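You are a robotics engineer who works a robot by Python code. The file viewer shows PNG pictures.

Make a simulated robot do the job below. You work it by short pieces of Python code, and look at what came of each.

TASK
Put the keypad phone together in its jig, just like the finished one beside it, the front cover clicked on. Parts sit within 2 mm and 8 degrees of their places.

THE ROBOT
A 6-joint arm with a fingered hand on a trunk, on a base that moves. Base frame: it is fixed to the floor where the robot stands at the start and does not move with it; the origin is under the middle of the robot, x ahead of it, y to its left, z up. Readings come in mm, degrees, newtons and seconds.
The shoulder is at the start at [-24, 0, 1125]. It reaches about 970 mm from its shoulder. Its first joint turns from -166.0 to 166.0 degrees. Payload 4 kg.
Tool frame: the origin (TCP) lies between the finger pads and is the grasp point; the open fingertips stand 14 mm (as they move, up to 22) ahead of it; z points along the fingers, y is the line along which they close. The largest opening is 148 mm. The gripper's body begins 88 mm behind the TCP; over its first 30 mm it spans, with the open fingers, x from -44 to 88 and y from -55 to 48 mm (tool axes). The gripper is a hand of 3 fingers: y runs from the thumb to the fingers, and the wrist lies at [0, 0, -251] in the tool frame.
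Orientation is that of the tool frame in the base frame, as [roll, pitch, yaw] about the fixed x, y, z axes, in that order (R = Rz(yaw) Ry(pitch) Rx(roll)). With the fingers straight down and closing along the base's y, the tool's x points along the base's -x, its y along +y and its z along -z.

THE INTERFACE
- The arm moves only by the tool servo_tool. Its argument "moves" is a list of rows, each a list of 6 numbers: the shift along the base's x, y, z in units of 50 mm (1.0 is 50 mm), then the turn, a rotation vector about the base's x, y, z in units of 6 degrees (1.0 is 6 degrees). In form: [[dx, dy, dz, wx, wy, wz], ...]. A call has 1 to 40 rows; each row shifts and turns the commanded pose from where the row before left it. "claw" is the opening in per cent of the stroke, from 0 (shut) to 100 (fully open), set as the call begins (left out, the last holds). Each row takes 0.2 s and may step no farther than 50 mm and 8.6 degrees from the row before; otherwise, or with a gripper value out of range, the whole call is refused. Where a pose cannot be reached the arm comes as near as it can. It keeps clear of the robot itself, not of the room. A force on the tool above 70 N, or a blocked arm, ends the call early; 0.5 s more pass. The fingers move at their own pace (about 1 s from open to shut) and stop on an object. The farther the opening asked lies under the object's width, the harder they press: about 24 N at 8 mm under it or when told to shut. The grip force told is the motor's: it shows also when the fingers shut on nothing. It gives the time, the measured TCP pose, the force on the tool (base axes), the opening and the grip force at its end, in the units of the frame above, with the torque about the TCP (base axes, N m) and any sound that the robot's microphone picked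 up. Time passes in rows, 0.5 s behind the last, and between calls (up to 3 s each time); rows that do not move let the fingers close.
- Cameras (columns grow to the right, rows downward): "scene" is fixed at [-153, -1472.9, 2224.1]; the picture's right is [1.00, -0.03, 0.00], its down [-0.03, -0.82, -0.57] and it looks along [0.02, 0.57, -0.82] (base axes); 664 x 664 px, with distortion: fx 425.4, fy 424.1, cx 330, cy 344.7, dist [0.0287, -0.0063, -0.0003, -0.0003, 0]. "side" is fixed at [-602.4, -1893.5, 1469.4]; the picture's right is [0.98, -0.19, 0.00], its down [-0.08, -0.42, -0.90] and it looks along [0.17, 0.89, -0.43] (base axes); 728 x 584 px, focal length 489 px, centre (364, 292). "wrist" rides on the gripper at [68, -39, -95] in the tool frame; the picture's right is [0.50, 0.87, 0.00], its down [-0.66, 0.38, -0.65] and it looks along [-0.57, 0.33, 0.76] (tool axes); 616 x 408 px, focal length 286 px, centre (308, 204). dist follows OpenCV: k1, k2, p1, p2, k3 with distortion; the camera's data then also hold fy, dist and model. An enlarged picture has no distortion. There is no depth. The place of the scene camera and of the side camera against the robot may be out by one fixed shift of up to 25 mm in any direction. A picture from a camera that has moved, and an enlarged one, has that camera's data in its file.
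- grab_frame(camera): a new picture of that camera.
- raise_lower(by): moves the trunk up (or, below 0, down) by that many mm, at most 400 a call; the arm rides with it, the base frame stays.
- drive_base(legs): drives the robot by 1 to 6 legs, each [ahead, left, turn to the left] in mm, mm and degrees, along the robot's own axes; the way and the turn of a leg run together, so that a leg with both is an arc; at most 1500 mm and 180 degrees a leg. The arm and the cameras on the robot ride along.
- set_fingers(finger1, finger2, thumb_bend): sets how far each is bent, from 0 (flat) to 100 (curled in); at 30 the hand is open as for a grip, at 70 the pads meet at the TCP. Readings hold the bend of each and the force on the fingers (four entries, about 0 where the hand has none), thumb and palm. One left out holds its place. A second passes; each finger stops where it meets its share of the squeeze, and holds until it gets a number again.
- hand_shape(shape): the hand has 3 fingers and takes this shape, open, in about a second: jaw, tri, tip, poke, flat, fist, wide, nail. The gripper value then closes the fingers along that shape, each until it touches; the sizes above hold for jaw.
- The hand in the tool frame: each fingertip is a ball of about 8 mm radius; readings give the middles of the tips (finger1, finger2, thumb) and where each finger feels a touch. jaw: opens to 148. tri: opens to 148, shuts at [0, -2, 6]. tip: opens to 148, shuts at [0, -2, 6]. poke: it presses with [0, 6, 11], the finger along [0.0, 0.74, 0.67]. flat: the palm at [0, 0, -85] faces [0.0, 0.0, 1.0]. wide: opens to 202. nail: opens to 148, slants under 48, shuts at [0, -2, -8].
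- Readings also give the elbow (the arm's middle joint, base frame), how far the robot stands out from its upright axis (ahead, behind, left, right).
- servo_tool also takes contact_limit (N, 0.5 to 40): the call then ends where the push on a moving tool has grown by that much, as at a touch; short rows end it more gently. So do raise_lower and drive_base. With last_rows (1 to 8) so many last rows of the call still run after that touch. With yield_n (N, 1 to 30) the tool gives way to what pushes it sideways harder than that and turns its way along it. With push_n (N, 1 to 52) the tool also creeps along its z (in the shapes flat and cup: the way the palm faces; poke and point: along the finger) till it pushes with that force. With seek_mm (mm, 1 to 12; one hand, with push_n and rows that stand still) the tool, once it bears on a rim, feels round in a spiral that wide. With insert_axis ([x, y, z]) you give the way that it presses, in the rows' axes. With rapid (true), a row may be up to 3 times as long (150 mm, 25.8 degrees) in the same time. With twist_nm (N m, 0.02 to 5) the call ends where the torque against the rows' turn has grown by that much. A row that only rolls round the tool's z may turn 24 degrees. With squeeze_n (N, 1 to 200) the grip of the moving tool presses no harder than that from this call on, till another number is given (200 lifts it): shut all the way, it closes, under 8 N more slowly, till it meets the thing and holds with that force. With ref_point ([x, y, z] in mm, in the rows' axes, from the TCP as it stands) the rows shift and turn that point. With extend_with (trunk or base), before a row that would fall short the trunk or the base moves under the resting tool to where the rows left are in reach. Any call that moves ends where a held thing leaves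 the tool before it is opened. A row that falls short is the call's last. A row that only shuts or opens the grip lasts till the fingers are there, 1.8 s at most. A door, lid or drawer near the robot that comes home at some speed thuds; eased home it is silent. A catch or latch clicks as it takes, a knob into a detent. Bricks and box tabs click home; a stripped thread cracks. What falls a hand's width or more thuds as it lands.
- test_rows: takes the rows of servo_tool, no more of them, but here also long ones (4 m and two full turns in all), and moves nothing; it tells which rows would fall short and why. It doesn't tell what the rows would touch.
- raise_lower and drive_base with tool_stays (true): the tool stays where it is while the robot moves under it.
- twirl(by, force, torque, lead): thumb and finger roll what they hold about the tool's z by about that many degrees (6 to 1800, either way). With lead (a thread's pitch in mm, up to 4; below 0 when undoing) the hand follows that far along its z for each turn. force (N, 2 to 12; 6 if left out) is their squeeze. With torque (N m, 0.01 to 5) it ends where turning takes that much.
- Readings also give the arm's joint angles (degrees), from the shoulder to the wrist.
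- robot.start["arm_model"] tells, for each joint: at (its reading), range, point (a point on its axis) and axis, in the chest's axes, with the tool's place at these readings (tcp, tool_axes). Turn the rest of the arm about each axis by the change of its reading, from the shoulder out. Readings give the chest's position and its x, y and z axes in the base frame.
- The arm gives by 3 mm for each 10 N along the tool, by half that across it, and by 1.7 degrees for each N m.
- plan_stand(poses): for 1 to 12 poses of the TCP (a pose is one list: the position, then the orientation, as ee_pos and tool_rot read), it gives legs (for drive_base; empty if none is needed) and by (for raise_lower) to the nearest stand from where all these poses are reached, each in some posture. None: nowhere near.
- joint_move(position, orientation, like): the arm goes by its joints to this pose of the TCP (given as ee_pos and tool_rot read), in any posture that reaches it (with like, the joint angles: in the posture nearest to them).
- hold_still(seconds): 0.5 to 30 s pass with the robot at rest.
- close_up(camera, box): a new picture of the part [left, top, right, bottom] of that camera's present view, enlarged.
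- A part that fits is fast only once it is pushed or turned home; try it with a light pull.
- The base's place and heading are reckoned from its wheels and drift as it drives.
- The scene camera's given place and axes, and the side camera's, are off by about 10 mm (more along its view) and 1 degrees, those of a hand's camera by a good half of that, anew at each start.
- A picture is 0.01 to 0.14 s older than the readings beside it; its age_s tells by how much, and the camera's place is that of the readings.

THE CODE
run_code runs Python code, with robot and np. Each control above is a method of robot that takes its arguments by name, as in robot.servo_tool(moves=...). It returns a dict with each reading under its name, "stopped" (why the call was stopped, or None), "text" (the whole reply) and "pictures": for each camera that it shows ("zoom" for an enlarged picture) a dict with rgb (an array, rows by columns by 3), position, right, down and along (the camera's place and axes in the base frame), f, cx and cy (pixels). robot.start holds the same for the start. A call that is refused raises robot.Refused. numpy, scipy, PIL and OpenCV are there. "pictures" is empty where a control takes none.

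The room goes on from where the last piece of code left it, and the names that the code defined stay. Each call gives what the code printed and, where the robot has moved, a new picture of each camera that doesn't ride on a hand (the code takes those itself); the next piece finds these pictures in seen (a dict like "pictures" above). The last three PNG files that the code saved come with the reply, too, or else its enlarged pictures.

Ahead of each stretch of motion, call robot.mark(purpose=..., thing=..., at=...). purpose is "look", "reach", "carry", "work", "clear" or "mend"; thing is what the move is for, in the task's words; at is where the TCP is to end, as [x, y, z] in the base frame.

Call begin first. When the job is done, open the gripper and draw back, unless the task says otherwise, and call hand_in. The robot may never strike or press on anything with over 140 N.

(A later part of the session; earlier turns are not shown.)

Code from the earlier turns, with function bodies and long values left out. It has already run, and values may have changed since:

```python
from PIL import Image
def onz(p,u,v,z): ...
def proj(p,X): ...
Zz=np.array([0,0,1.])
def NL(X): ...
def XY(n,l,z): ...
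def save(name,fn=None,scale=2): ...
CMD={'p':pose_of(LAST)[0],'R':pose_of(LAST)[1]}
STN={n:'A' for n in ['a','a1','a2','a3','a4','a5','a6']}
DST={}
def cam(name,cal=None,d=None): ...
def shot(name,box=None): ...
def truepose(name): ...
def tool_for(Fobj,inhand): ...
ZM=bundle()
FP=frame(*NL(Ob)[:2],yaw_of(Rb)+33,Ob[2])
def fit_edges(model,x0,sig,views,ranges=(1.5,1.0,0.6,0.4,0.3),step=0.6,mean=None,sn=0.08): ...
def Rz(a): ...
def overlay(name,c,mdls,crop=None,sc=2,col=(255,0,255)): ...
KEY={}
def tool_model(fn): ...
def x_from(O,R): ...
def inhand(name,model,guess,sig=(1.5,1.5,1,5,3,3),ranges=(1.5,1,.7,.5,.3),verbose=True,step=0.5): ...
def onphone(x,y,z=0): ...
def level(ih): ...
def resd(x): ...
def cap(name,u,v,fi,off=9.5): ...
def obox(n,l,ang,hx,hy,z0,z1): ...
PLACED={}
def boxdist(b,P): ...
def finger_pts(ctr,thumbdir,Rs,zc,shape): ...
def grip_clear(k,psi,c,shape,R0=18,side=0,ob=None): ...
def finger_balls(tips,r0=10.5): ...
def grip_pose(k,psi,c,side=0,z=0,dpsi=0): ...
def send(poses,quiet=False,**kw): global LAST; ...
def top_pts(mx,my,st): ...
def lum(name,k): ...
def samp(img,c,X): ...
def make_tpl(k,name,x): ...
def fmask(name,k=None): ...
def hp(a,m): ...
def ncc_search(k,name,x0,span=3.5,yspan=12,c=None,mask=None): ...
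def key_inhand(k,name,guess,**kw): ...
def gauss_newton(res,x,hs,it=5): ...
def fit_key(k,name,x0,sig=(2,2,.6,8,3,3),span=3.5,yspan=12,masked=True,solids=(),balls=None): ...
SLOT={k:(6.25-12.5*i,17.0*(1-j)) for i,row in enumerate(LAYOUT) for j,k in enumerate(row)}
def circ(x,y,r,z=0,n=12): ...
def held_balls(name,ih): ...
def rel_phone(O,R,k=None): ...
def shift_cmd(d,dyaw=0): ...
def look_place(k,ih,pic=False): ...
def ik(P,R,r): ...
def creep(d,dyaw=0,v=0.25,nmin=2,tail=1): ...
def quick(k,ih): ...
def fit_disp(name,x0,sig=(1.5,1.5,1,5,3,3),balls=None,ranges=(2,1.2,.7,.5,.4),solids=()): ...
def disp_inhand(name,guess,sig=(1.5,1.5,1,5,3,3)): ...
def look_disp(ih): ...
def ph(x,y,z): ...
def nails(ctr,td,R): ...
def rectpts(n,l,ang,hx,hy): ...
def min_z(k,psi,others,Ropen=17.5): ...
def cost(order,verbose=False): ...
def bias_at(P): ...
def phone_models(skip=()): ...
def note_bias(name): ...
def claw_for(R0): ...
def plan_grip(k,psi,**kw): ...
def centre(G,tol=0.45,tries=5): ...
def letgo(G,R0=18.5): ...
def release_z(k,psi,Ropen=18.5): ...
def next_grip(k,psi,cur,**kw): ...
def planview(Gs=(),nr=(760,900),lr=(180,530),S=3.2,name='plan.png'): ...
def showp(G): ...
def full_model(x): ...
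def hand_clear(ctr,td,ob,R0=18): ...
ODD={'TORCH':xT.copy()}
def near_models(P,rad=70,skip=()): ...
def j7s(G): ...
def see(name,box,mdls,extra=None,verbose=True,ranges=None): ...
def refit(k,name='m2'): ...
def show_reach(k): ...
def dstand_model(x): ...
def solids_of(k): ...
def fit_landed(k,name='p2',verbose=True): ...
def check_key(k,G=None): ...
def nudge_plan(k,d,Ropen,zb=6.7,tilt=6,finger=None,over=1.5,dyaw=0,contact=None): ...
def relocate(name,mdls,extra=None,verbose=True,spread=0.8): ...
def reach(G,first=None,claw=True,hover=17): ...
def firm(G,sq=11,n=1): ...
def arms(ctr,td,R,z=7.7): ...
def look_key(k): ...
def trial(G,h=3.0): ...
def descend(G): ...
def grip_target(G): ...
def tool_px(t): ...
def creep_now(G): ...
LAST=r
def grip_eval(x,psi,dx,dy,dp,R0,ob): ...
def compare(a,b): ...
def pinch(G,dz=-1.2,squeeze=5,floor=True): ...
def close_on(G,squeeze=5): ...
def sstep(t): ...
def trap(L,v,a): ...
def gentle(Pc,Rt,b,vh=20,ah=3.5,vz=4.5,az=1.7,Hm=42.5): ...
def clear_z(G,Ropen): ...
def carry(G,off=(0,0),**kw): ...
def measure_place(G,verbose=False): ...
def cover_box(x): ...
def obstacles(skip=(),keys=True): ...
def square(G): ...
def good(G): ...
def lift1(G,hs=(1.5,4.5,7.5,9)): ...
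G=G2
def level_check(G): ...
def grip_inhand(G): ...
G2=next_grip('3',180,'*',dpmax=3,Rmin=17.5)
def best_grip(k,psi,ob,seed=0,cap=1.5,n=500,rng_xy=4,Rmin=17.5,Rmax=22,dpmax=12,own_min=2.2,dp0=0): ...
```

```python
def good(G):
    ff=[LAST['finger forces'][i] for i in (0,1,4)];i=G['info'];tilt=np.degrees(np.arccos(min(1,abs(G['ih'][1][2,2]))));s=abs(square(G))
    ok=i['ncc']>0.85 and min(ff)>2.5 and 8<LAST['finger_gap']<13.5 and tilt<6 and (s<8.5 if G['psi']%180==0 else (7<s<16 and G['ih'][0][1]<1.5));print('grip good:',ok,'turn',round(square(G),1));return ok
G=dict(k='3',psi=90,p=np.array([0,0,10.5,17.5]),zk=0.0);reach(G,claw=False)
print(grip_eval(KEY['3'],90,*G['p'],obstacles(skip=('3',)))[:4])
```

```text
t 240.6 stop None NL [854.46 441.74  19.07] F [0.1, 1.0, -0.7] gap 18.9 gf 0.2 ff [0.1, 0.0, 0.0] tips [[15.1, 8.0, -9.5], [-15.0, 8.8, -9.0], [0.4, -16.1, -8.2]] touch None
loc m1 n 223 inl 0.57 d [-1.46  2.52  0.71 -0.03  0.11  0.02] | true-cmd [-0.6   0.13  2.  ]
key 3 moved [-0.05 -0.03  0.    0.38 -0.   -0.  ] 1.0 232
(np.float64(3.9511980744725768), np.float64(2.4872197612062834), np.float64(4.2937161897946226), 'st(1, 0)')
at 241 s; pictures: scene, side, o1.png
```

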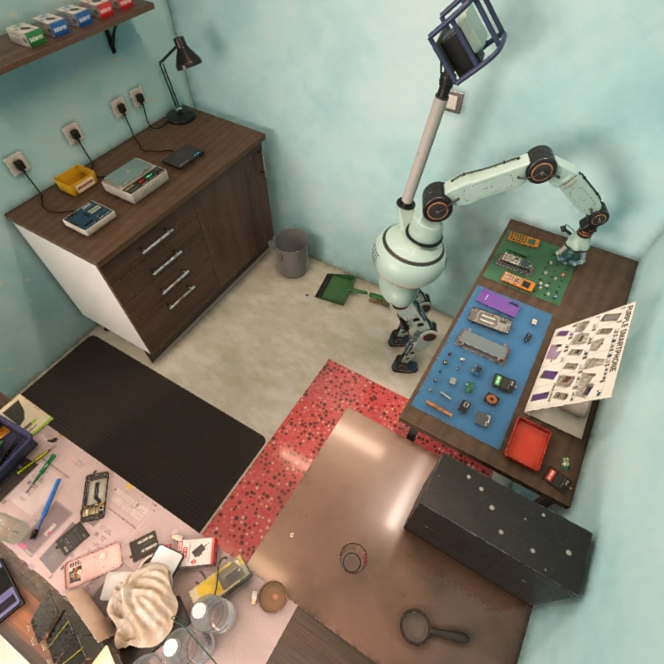

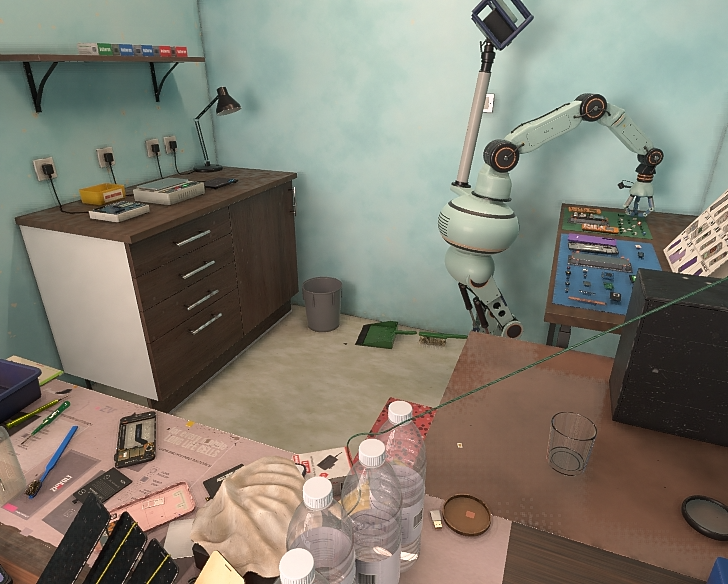

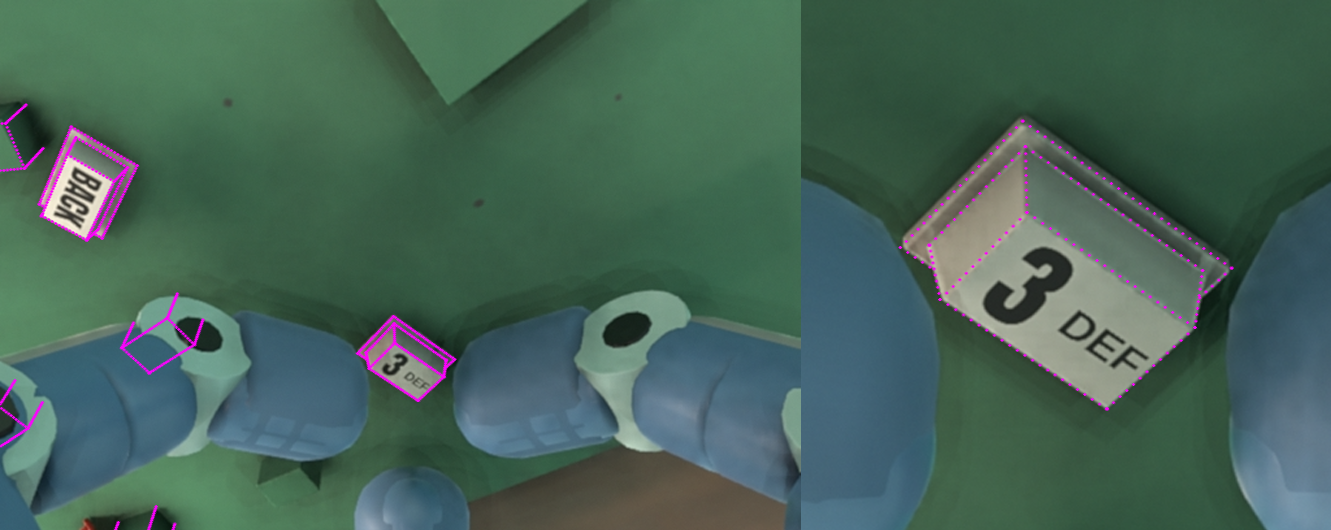

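```python
ok=pinch(G) and good(G) and lift1(G);print(ok)
```

```text
t 241.9 stop None NL [853.49 443.61   0.47] F [0.7, 0.1, 3.1] gap 18.9 gf 0.0 ff [1.1, 1.6, 0.7] tips [[14.4, 7.9, -8.1], [-14.4, 8.7, -8.3], [0.0, -17.1, -9.1]] touch [[15.2, 7.7, -1.1], [-15.5, 7.9, -1.7], [0.2, -16.5, -1.3]]
t 243.0 stop None NL [853.77 443.91   0.47] F [-0.02, -0.2, 3.27] gap 11.7 gf 5.2 ff [5.3, 5.0, 4.6] tips [[12.1, 5.7, -7.6], [-11.4, 6.8, -9.5], [-0.4, -12.9, -9.3]] touch [[6.1, 7.8, -1.0], [-6.6, 7.3, -1.1], [-3.1, -9.2, -1.4]]
in hand 3 [0.41 0.36 0.03] rot [0.28 0.95 6.26] {'ncc0': 0.82, 'ncc': 0.97, 'vis': 0.85, 'n': 105, 'inl': 0.97}
grip good: False turn 6.3
False
at 243 s; pictures: scene, side, o2.png
```

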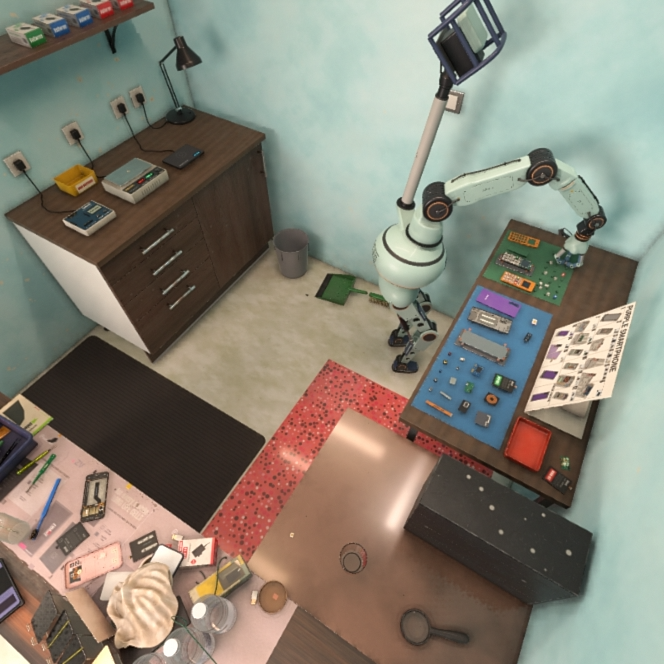

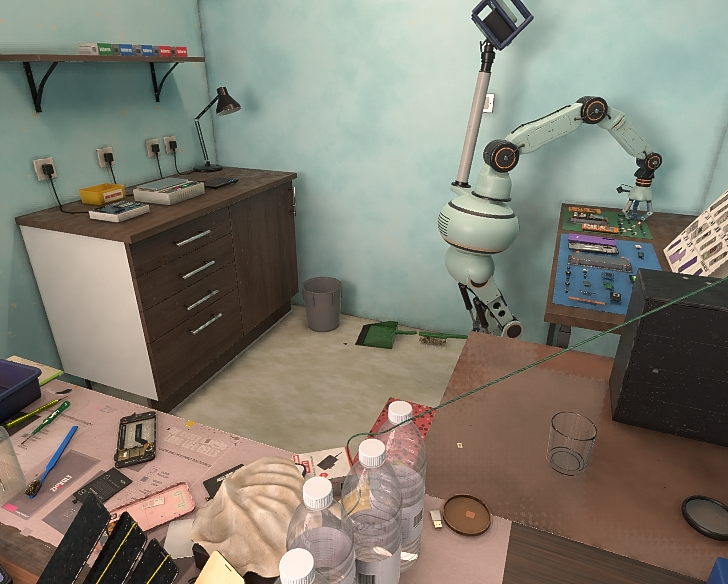

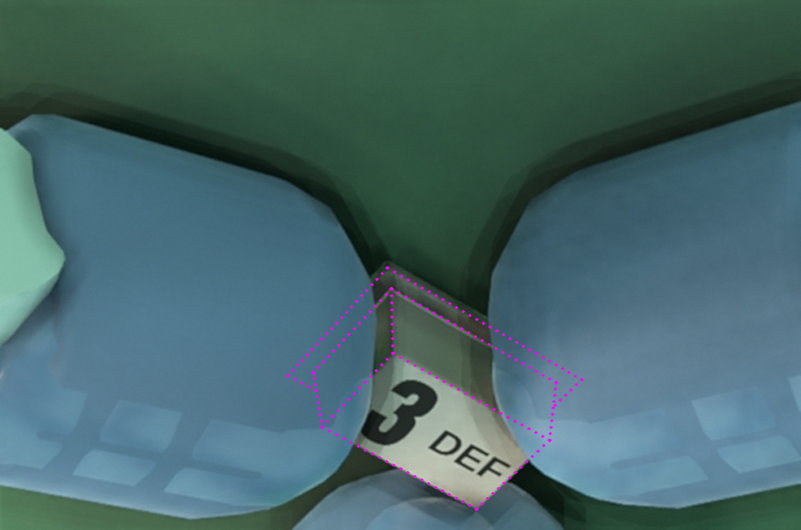

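```python
print(lift1(G))
```

```text
t 244.1 stop None NL [854.97 444.45   5.87] F [0.6, 0.7, 0.1] gap 11.8 gf 4.7 ff [3.5, 3.6, 3.5] tips [[12.0, 6.2, -9.0], [-11.4, 6.8, -9.5], [-0.4, -12.9, -9.3]] touch [[4.9, 8.4, -1.5], [-6.0, 7.5, -2.7], [-3.7, -7.6, -1.8]]
in hand 3 [0.4  0.34 0.03] rot [-0.66 -0.09 -0.54] {'ncc0': 0.82, 'ncc': 0.97, 'vis': 0.85, 'n': 112, 'inl': 0.92}
   apparent shift [-0.01 -0.03 -0.  ]
True
at 244 s; pictures: scene, side, o3.png
```

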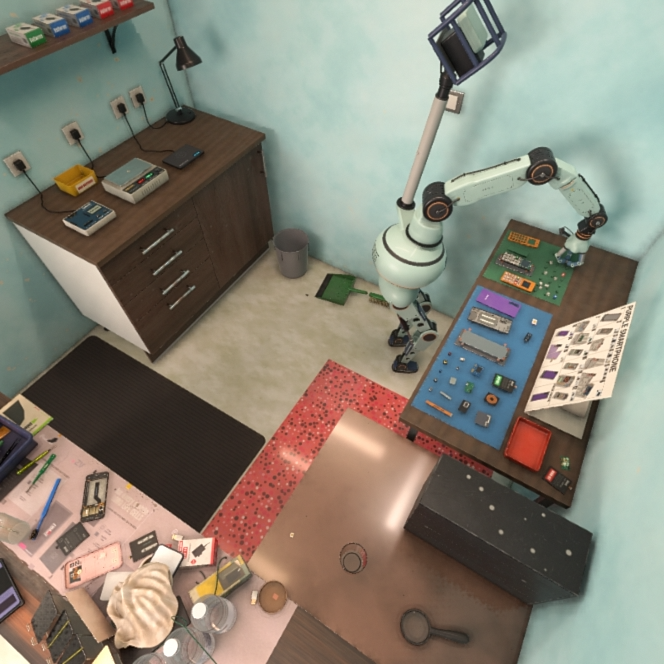

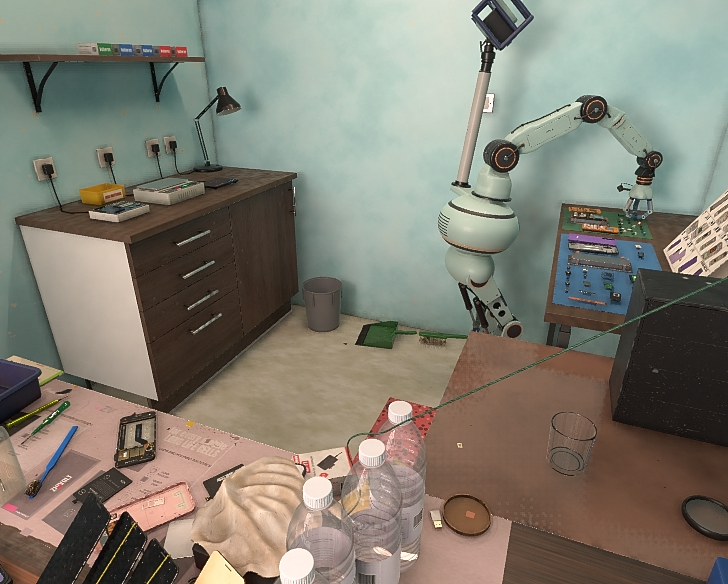

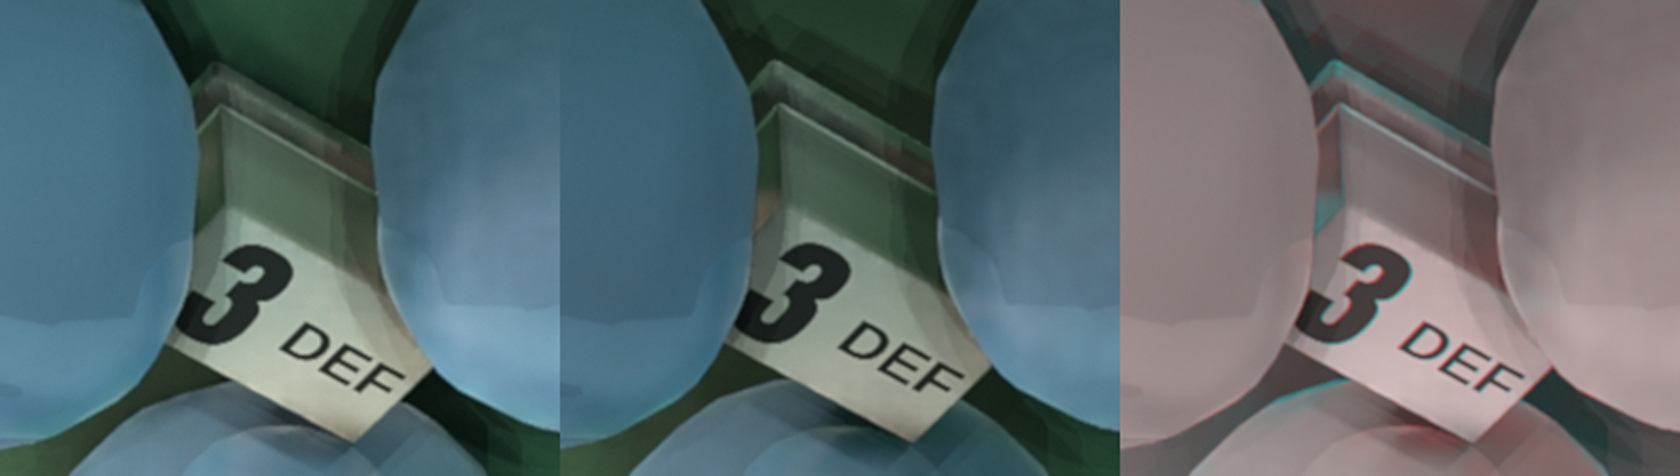

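```python
if carry(G,vh=15,ah=2.5,vz=3.5,az=1.3): print(centre(G,tol=0.35));showp(G)
```

```text
rows 26 release z 6.7
t 249.8 stop None NL [647.44 299.67  35.47] F [-0.5, 0.8, 0.1] gap 11.8 gf 5.0 ff [3.6, 4.5, 2.8] tips [[12.0, 6.2, -9.0], [-11.4, 6.8, -9.5], [-0.4, -12.9, -9.3]] touch [[4.6, 7.5, -0.8], [-5.3, 7.1, -1.4], [-3.8, -7.1, -2.4]]
loc p1 n 367 inl 0.56 d [-1.37  1.43 -0.33 -0.28 -0.12  0.29] | true-cmd [-1.   -0.07  0.85]
  key vs pocket [-0.    0.39  8.12 -0.1  -2.25 -0.15] | in hand [0.34 0.46 0.01] ncc 0.97 loc 367 0.56 | ff [3.6, 4.5, 2.8] Fz 0.1 tz 8.1
  key vs pocket [-0.16 -0.43  6.61  4.37 -5.17 -1.84] | in hand [0.07 1.27 0.01] ncc 0.97 loc 363 0.56 | ff [3.4, 5.0, 2.7] Fz 0.7 tz 6.6
  key vs pocket [-0.21 -0.41  6.63  4.42 -5.14  0.16] | in hand [0.07 1.26 0.01] ncc 0.97 loc 371 0.59 | ff [3.2, 4.5, 2.6] Fz 0.0 tz 6.6
True
at 251 s; pictures: scene, side, o2.png
```

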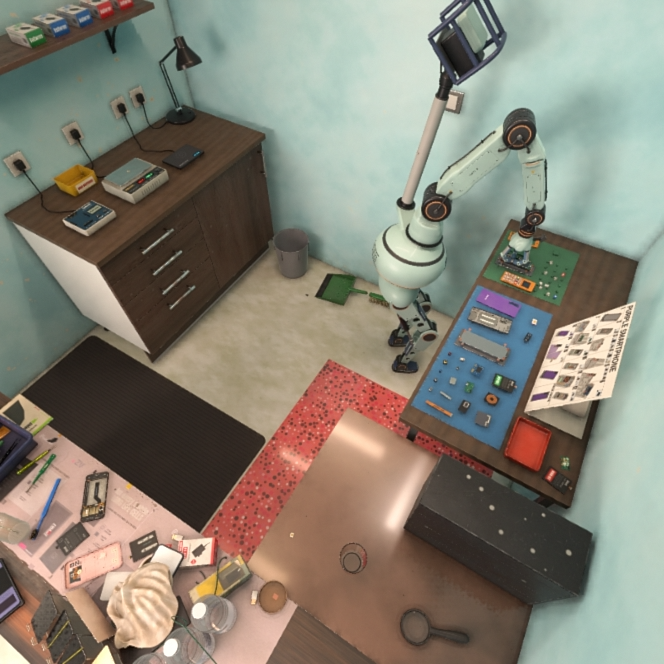

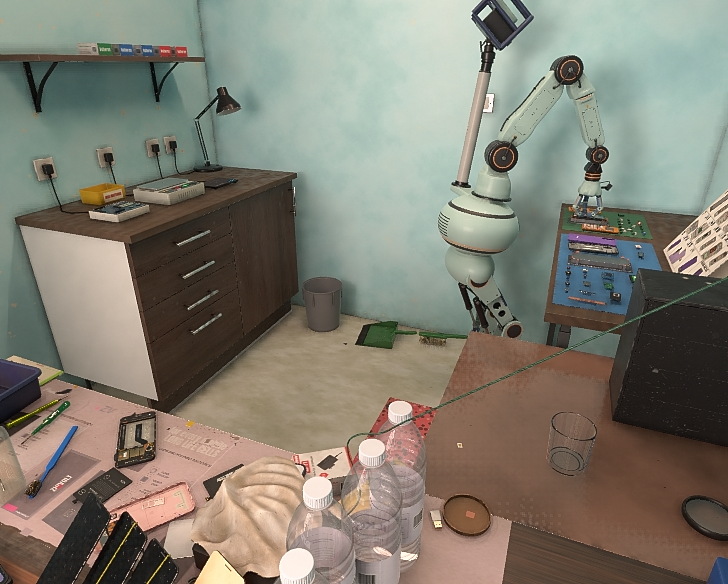

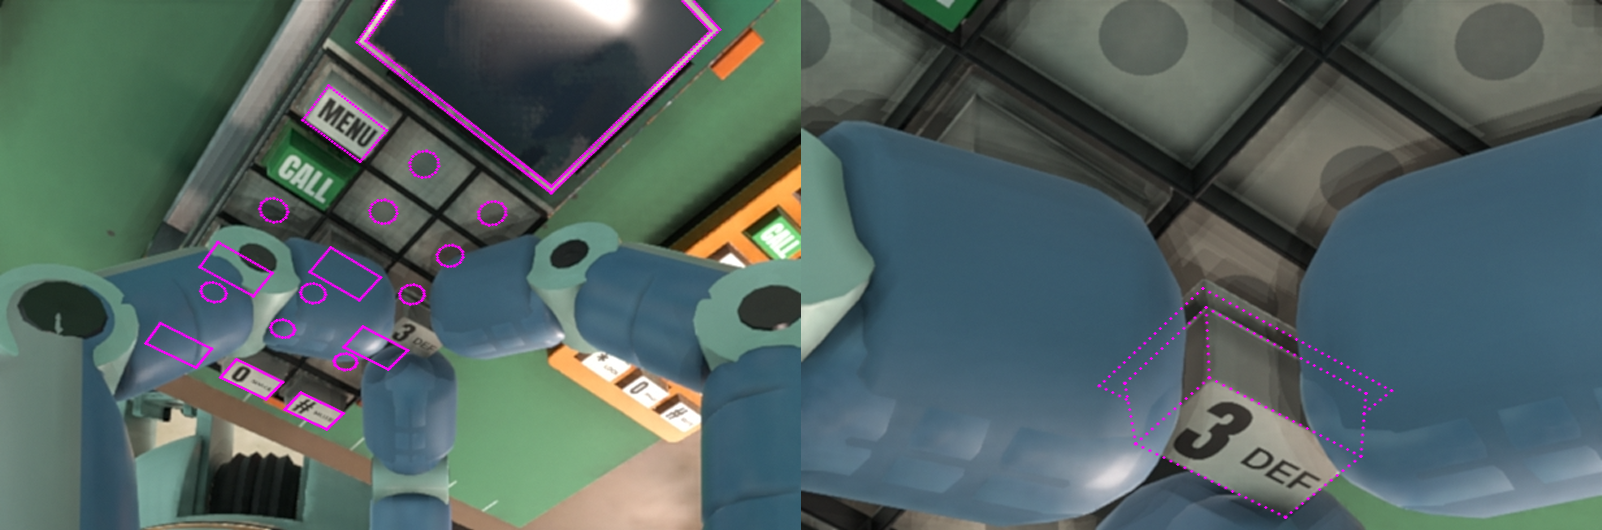

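```python
G2=next_grip('OK',180,'3',dpmax=2,Rmin=18);j7s(G2)
print(letgo(G,G2['p'][3]))
```

```text
grip OK 180 [ 0.  0.  0. 18.] own/pre/fin [5.  4.1 1.5] st(2, 5) J7 10
  roll 0 J7 grip 10 place 18 now 95.2
  roll 120 J7 grip -110 place -102 now 95.2
  roll -120 J7 grip 130 place 138 now 95.2
t 251.7 stop None NL [646.66 299.04  33.67] F [0.23, -0.15, 0.28] gap 19.0 gf 0.0 ff [0.0, 0.1, 0.1] tips [[14.8, 9.2, -7.8], [-16.0, 9.0, -7.8], [0.0, -17.1, -8.5]] touch None
LANDED 3 free fit [ 0.18  0.42 -0.05  0.53 -2.36  0.55] final [ 0.08  0.42 -0.01  0.32 -0.92  0.67] {'ncc0': 0.77, 'ncc': 0.99, 'vis': 1.0, 'n': 275, 'inl': 0.8} OK
True
at 252 s; pictures: scene, side, o3.png
```

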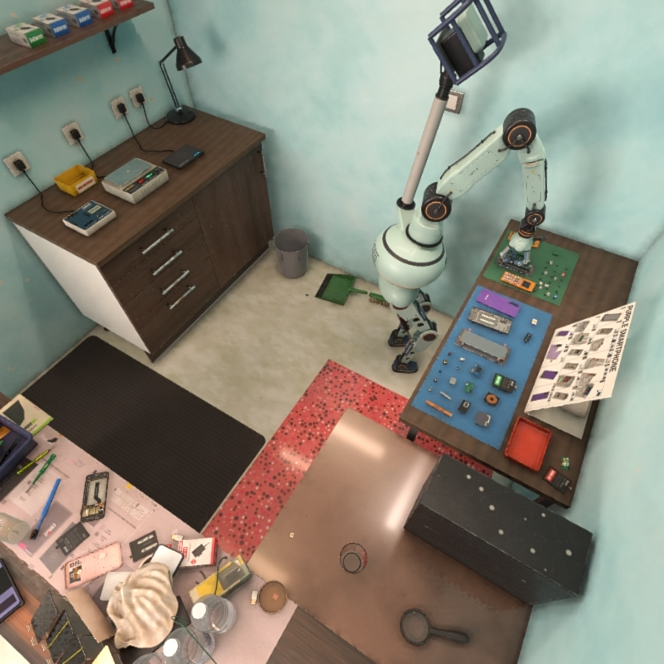

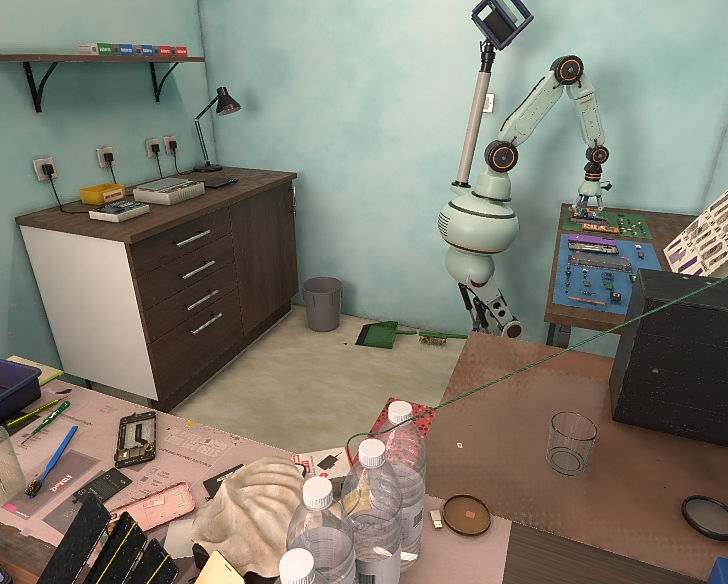

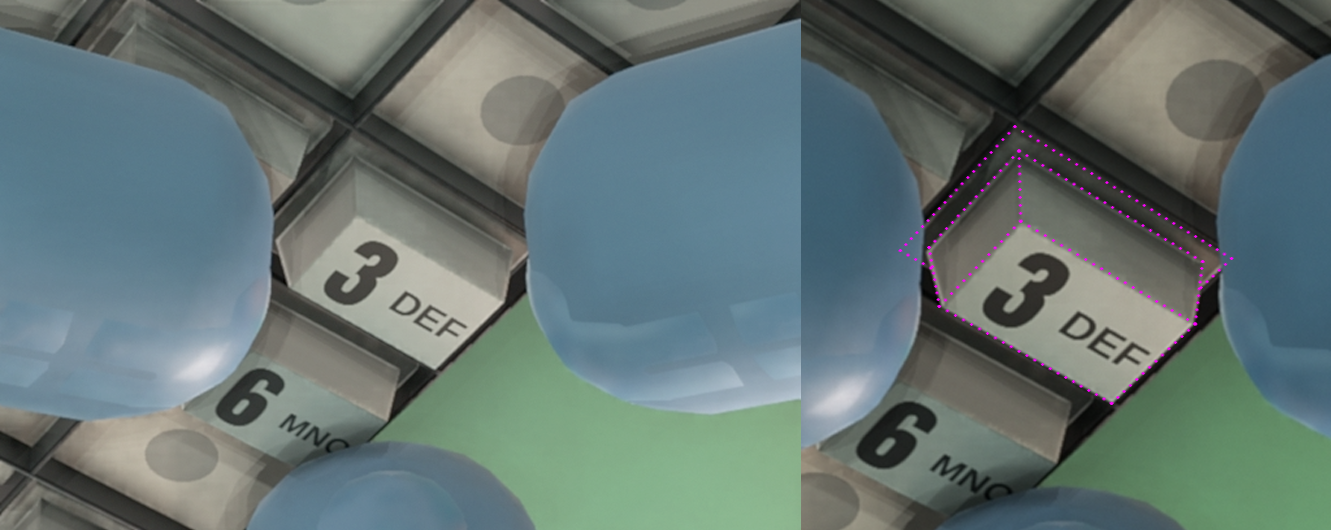

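```python
G=G2;G['zk']=-1.3;reach(G,claw=False,hover=14)
shot('w1');DST['w1']=DST['m1'].copy();save('w1',scale=1.6)
```

```text
t 254.7 stop None NL [869.1  208.6   21.07] F [0.3, -0.3, 0.0] gap 19.5 gf 0.0 ff [0.1, 0.1, 0.1] tips [[14.8, 9.2, -7.8], [-16.0, 9.0, -7.8], [0.0, -18.1, -7.7]] touch None
loc m1 n 332 inl 0.52 d [ 2.3   0.47  0.11 -0.04 -0.06  0.08] | true-cmd [ 0.91  0.32 -0.96]
key OK moved [-0.06 -0.18 -0.   -0.26 -0.    0.  ] 0.94 169
at 255 s; pictures: scene, side, o1.png, w1.png
```

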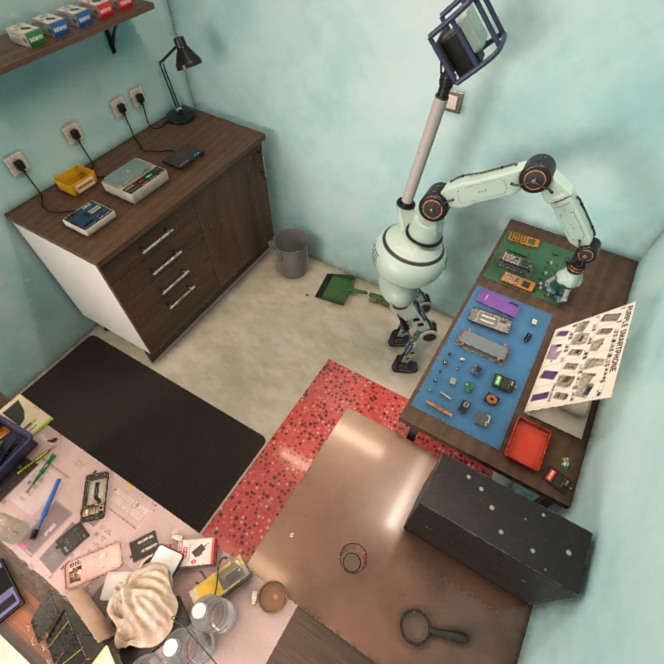

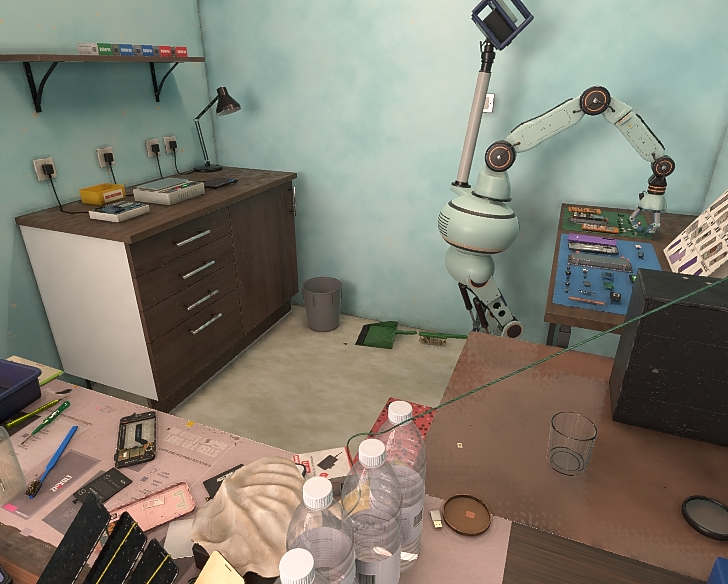

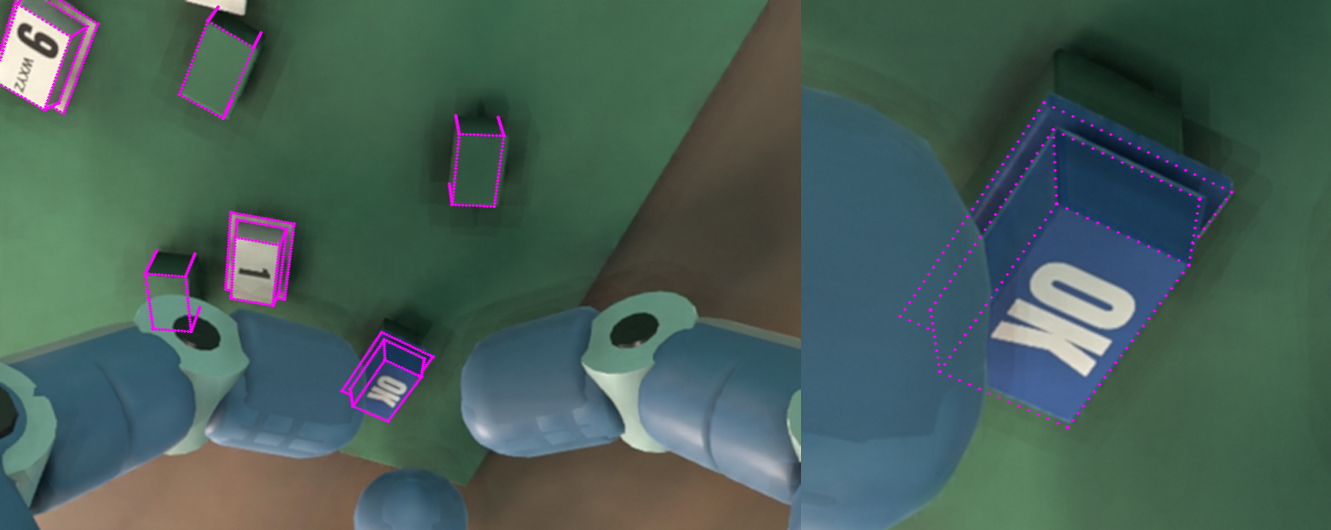

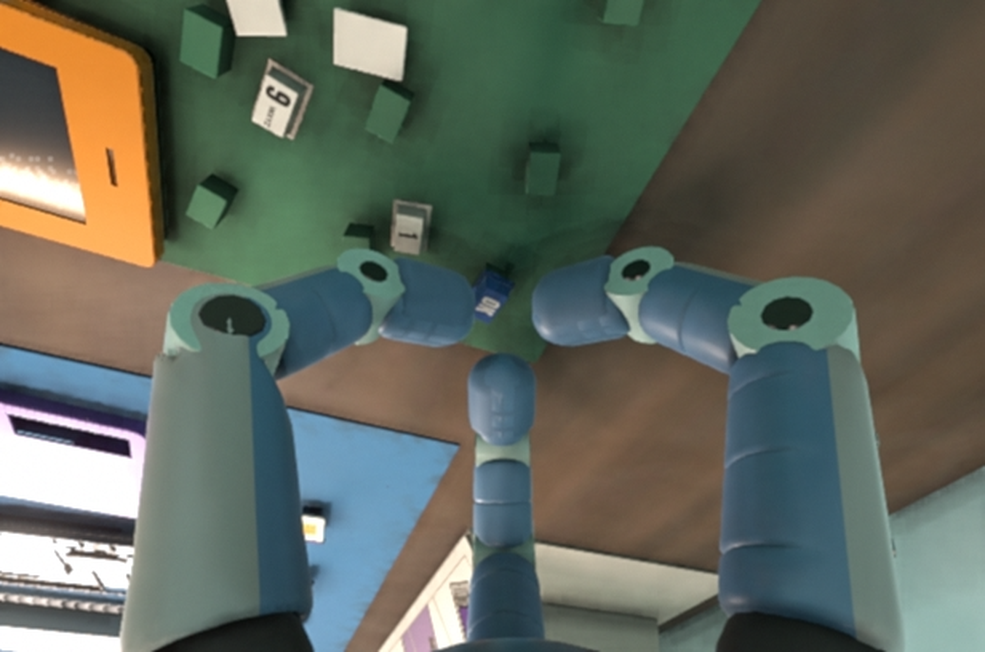

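```python
c=cam('w1');cs=np.array([[335,8],[408,27],[402,80],[333,64]],float)/1.6
Pc_=np.array([NL(onz(c,*u,ZM+6.21)) for u in cs]);m=Pc_.mean(0);d=(Pc_[0]+Pc_[1]-Pc_[2]-Pc_[3]);yw=np.degrees(np.arctan2(d[1],d[0]));print(m,yw,np.linalg.norm(Pc_-np.roll(Pc_,1,0),axis=1))
uv=proj(dict(c,f=286.2,cx=308,cy=204),XY(*m))[0];shot('d3',[uv[0]-52,0,uv[0]+52,69]);STN['d3']='m1'
x5,info=fit_edges(full_model,[m[0],m[1],ZM+6.21,yw,0,180],[1,1,.02,4,.01,.01],[('d3',cam('d3'),[])],ranges=(1,.7,.5,.3),step=.4);print(x5,info)
ODD['5']=x5;KEY['5']=np.r_[x5[:2],ZM,x5[3],0,0]
Image.fromarray(overlay('d3',cam('d3'),[full_model(x5),full_model(ODD['TORCH'])]+near_models(CMD['p'],rad=110),sc=1.3)).save('o2.png')
Pg,Rg=grip_target(G);Pt,Rt=truepose('m1');Pc=Pg-(0.75*(Pt-CMD['p'])+0.25*bias_at(Pg))+Zz*(-1.1)
r=send([(Pc+Zz*h,Rg) for h in (9,4.5,1.6,0.4,0)]);lc=level_check(G)
```

```text
[819.43 260.62 857.54] 95.91673994361273 [10.56 15.02 10.41 15.16]
[819.49 260.61 857.54  97.09  -0.   180.  ] {'n': 282, 'inl': 0.5, 'sd': array([0.01, 0.01, 0.02, 0.11, 0.01, 0.01])}
t 256.1 stop None NL [868.58 206.83   9.07] F [0.6, 0.4, -1.0] gap 19.5 gf 0.1 ff [0.0, 0.0, 0.0] tips [[14.8, 9.2, -7.8], [-16.0, 9.0, -7.8], [0.0, -18.1, -7.7]] touch None
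loc q1 n 289 inl 0.48 d [-0.03  0.99  0.05 -0.16 -0.15  0.03] | true-cmd [0.94 0.25 0.47]
key bottom in tool z: scene 0.25 size [-1.19 -1.94  1.91] 0.98 reading 1.02 joints 0.37 yaw 0.19999999999998863
at 256 s; pictures: scene, side, o2.png, o1.png
```

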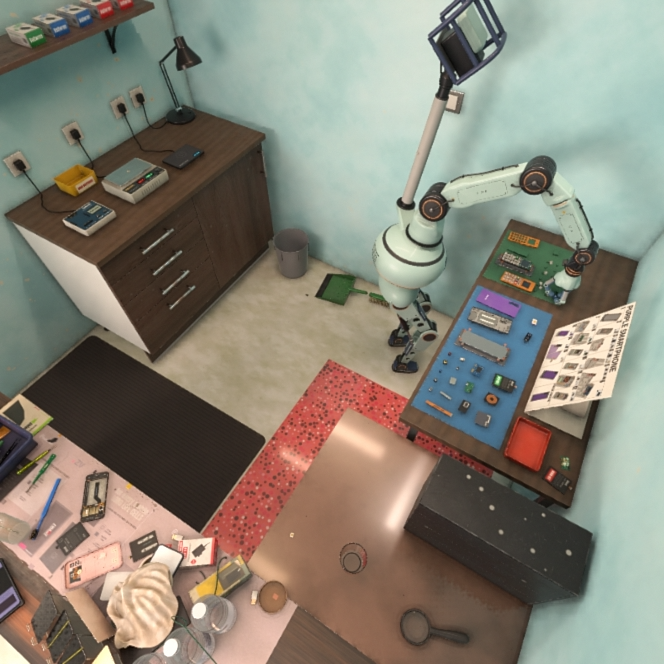

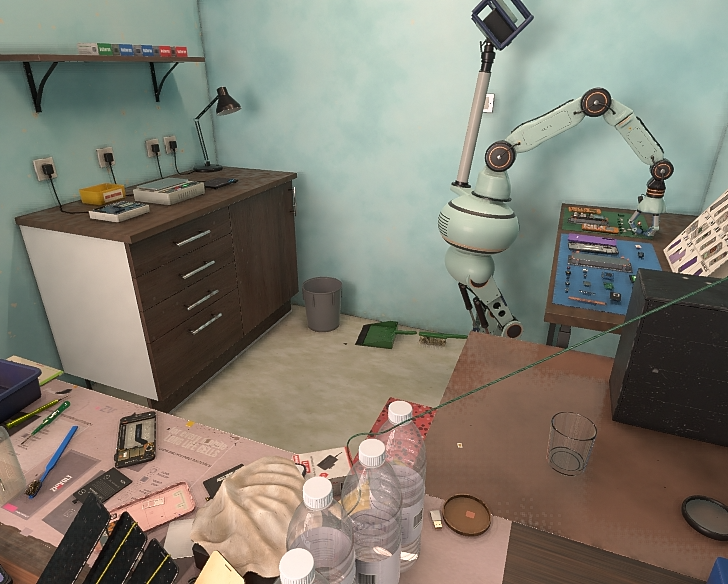

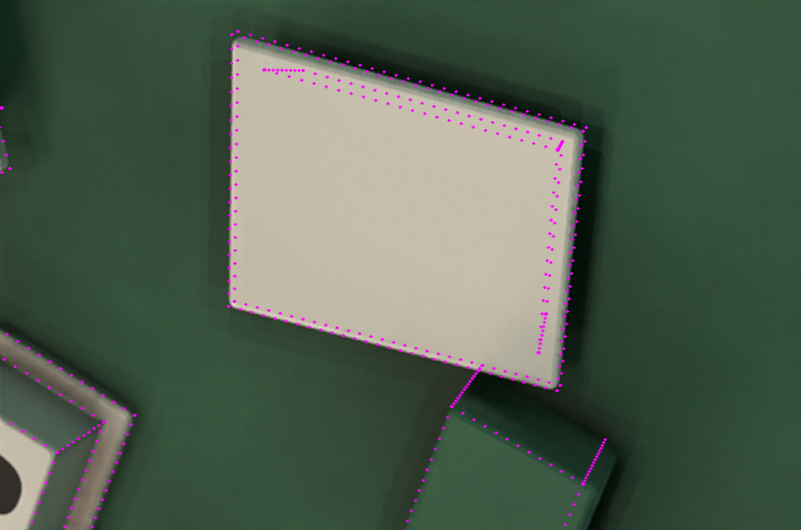

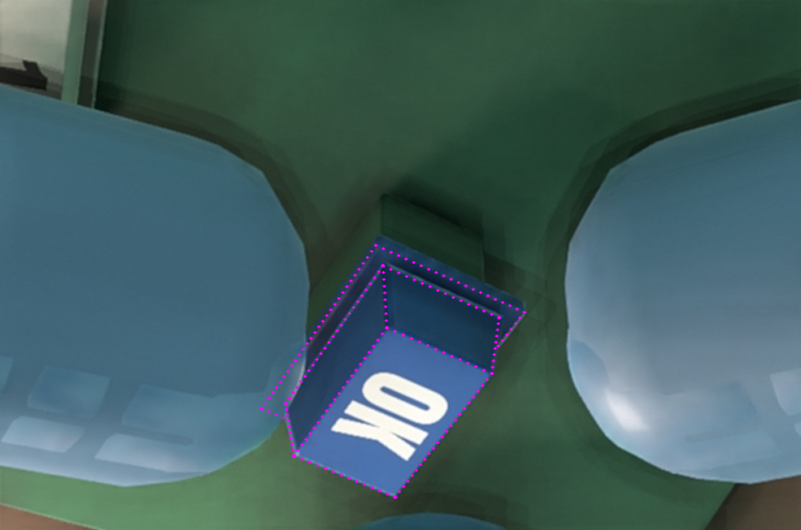

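```python
r=send([(CMD['p']-Zz*1.9,CMD['R'])]);lc=level_check(G)
zk=0.45*lc[0]+0.15*(lc[1][2]-1.2)+0.2*lc[2]+0.2*lc[3];print(zk)
if -2.1<zk<-0.5:
    G['zk']=zk;close_on(G)
    if min(LAST['finger forces'][i] for i in (0,1,4))>2 and G['info']['ncc']>0.8 and abs(square(G))<9: print(lift1(G,(1,3,5,6)))
```

```text
t 256.6 stop None NL [867.25 206.68   6.87] F [0.9, -0.1, 0.8] gap 19.5 gf 0.0 ff [0.0, 0.0, 0.0] tips [[14.8, 9.2, -7.8], [-16.0, 9.0, -7.8], [0.0, -18.1, -7.7]] touch None
loc q1 n 285 inl 0.5 d [ 1.98  1.41  1.13 -0.11 -0.18 -0.04] | true-cmd [0.87 0.29 0.7 ]
key bottom in tool z: scene -1.41 size [-1.1  -1.89  0.13] 0.98 reading -1.18 joints -1.65 yaw 0.30000000000001137
-1.3613168289978814
t 257.8 stop None NL [867.25 206.68   7.07] F [0.27, -0.21, 0.91] gap 10.7 gf 5.5 ff [6.0, 6.8, 5.1] tips [[10.9, 6.2, -8.7], [-10.1, 6.3, -8.8], [0.2, -12.7, -9.9]] touch [[7.2, 2.9, -1.5], [-6.9, 2.0, -2.1], [-0.9, -7.9, -3.3]]
in hand OK [ 0.09 -2.72 -1.35] rot [2.17 0.4  1.67] {'ncc0': 0.77, 'ncc': 0.97, 'vis': 0.63, 'n': 15, 'inl': 1.0}
t 258.8 stop None NL [867.85 206.12  10.87] F [-0.9, 0.1, 0.3] gap 10.4 gf 4.4 ff [5.8, 6.6, 5.1] tips [[10.9, 6.2, -8.7], [-11.4, 6.2, -9.4], [0.2, -12.7, -9.9]] touch [[6.9, 2.9, -2.2], [-7.1, 2.8, -1.7], [-0.8, -8.2, -2.1]]
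in hand OK [ 0.09 -2.84 -1.35] rot [-0.62 -0.39 -0.02] {'ncc0': 0.72, 'ncc': 0.96, 'vis': 0.48, 'n': 14, 'inl': 1.0}
   apparent shift [ 0.   -0.12 -0.  ]
True
at 259 s; pictures: scene, side, o1.png, o2.png, o3.png
```

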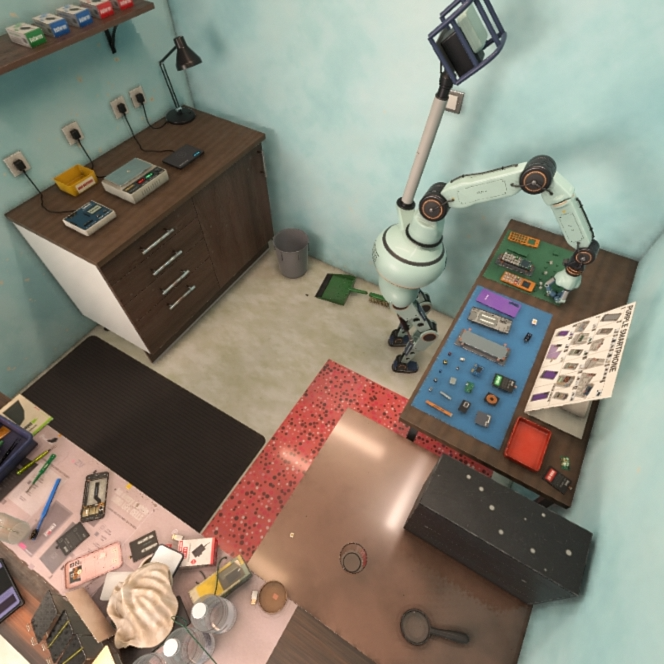

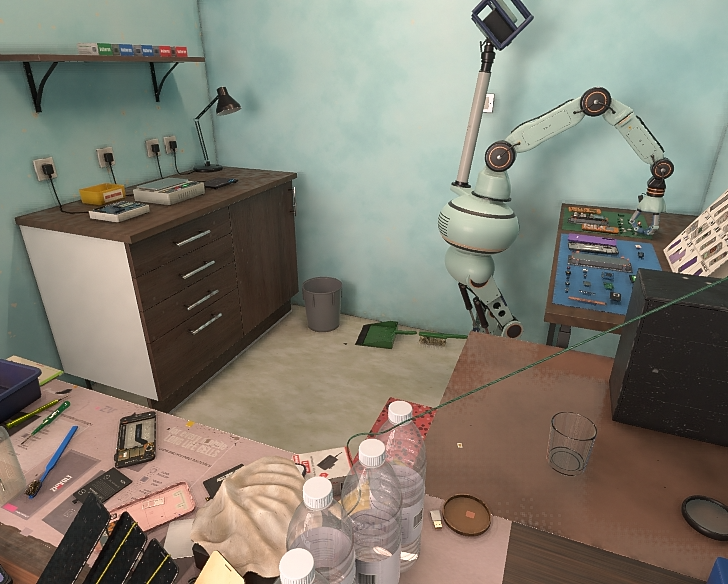

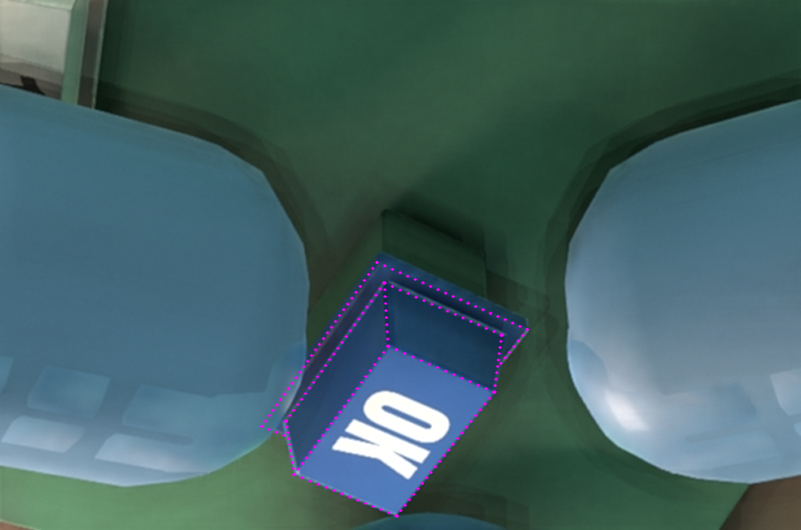

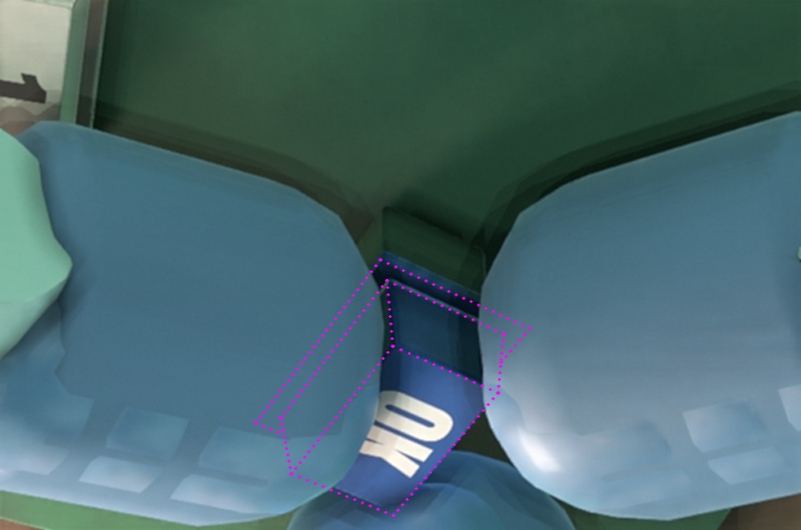

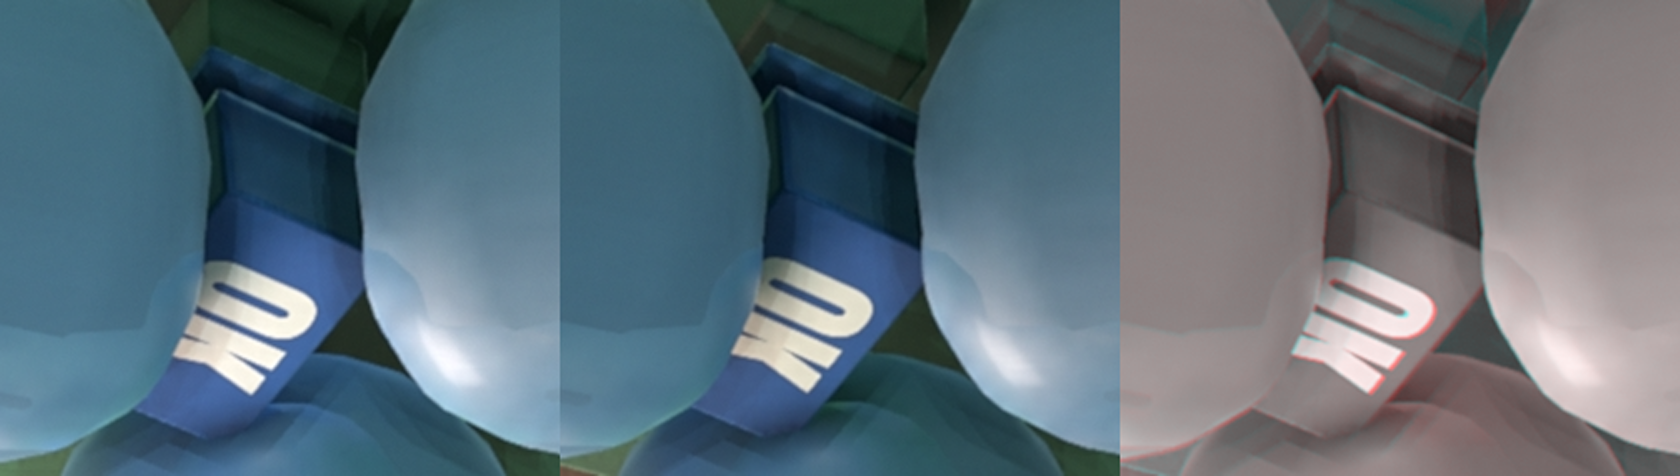

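```python
def clear_z(G,Ropen):
    k=G['k'];Pt,Rt=tool_for(onphone(*SLOT[k],0),level(G['ih']));c=FP[1].T@(Pt-FP[0]);u=FP[1].T@(-Rt[:,1]);td=np.degrees(np.arctan2(u[1],u[0]))
    A=np.vstack([arms(c[:2],td,R,7.6) for R in(12.7,(12.7+Ropen)/2,Ropen)]);Nn_=np.vstack([nails(c[:2],td,R) for R in(12.7,(12.7+Ropen)/2,Ropen)]);z=1.9
    bs=[obox(*SLOT[o],0,3.9,6.15,0,6.2) for o in PLACED if o!=k]+[obox(34.8,0,0,18,22,0,2.5),obox(58.5,0,0,2.3,7,0,2.8)]
    for b in bs:
        while z<6.0 and (boxdist(b,A+[0,0,z]).min()<7.4 or boxdist(b,Nn_+[0,0,z]).min()<0.4): z+=0.2
    return max(z+0.9,G['zk']+2.5)
def centre(G,tol=0.4,tries=5):
    obs=[]
    for i in range(tries+1):
        e=G['e'].copy();e[:2]-=G['off'];dz=G['zr']-G['tz']
        if np.abs(e[:2]).max()<tol+0.04*i and abs(e[5])<2.0 and -1.3<dz<0.7: return True
        if i==tries: return False
        want=CMD['p']+FP[1]@np.array([-e[0],-e[1],dz]);obs.append(want)
        Pt=truepose('p1')[0]+FP[1]@np.array([-e[0],-e[1],dz])
        Pc=(np.sum(obs,0)+0.8*(Pt-bias_at(Pt)))/(len(obs)+0.8)
        if np.linalg.norm(Pc-CMD['p'])<0.3: Pc=CMD['p']+(want-CMD['p'])*0.7
        r=send([(Pc,Rz(-e[5])@CMD['R'])],quiet=True)
        if r['stopped']: print(r['stopped']);return False
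        measure_place(G)
if carry(G): print(centre(G,tol=0.35));showp(G)
```

```text
rows 21 release z 7.0
t 263.1 stop None NL [664.35 314.94  35.57] F [0.3, 0.2, -0.9] gap 10.0 gf 5.4 ff [6.3, 6.3, 8.6] tips [[10.9, 6.2, -8.7], [-11.4, 6.2, -9.4], [0.2, -12.7, -9.9]] touch [[7.0, 2.6, -1.6], [-6.9, 1.4, -1.7], [1.3, -8.5, -2.1]]
loc p1 n 238 inl 0.5 d [-1.66 -0.48 -0.42 -0.04  0.04 -0.11] | true-cmd [ 0.5  -1.2  -0.27]
  key vs pocket [ 1.56  0.18  8.45 -0.52  0.78 -0.25] | in hand [ 0.15 -3.21 -1.36] ncc 0.97 loc 238 0.5 | ff [6.3, 6.3, 8.6] Fz -0.9 tz 7.1
  key vs pocket [-1.37  0.07  8.29 -0.2   0.35  0.62] | in hand [ 0.2  -3.22 -1.36] ncc 0.97 loc 314 0.79 | ff [6.4, 6.4, 8.6] Fz -0.4 tz 6.9
  key vs pocket [-1.4  -0.06  8.39 -0.12  0.27  0.12] | in hand [ 0.2  -3.2  -1.36] ncc 0.97 loc 312 0.79 | ff [6.3, 6.3, 8.6] Fz 0.1 tz 7.0
  key vs pocket [-1.41 -0.    8.45 -0.11  0.42 -0.27] | in hand [ 0.19 -3.22 -1.36] ncc 0.97 loc 304 0.8 | ff [6.3, 6.3, 8.7] Fz 0.2 tz 7.1
  key vs pocket [-0.61  0.45  8.45 -0.21  0.37  0.02] | in hand [ 0.2  -3.23 -1.36] ncc 0.97 loc 309 0.78 | ff [6.4, 6.3, 8.7] Fz -0.3 tz 7.1
  key vs pocket [-0.06 -0.36  8.41  0.16  0.25  0.08] | in hand [ 0.22 -3.22 -1.36] ncc 0.97 loc 319 0.79 | ff [6.5, 6.3, 8.8] Fz -0.1 tz 7.1
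True
at 265 s; pictures: scene, side, o2.png
```

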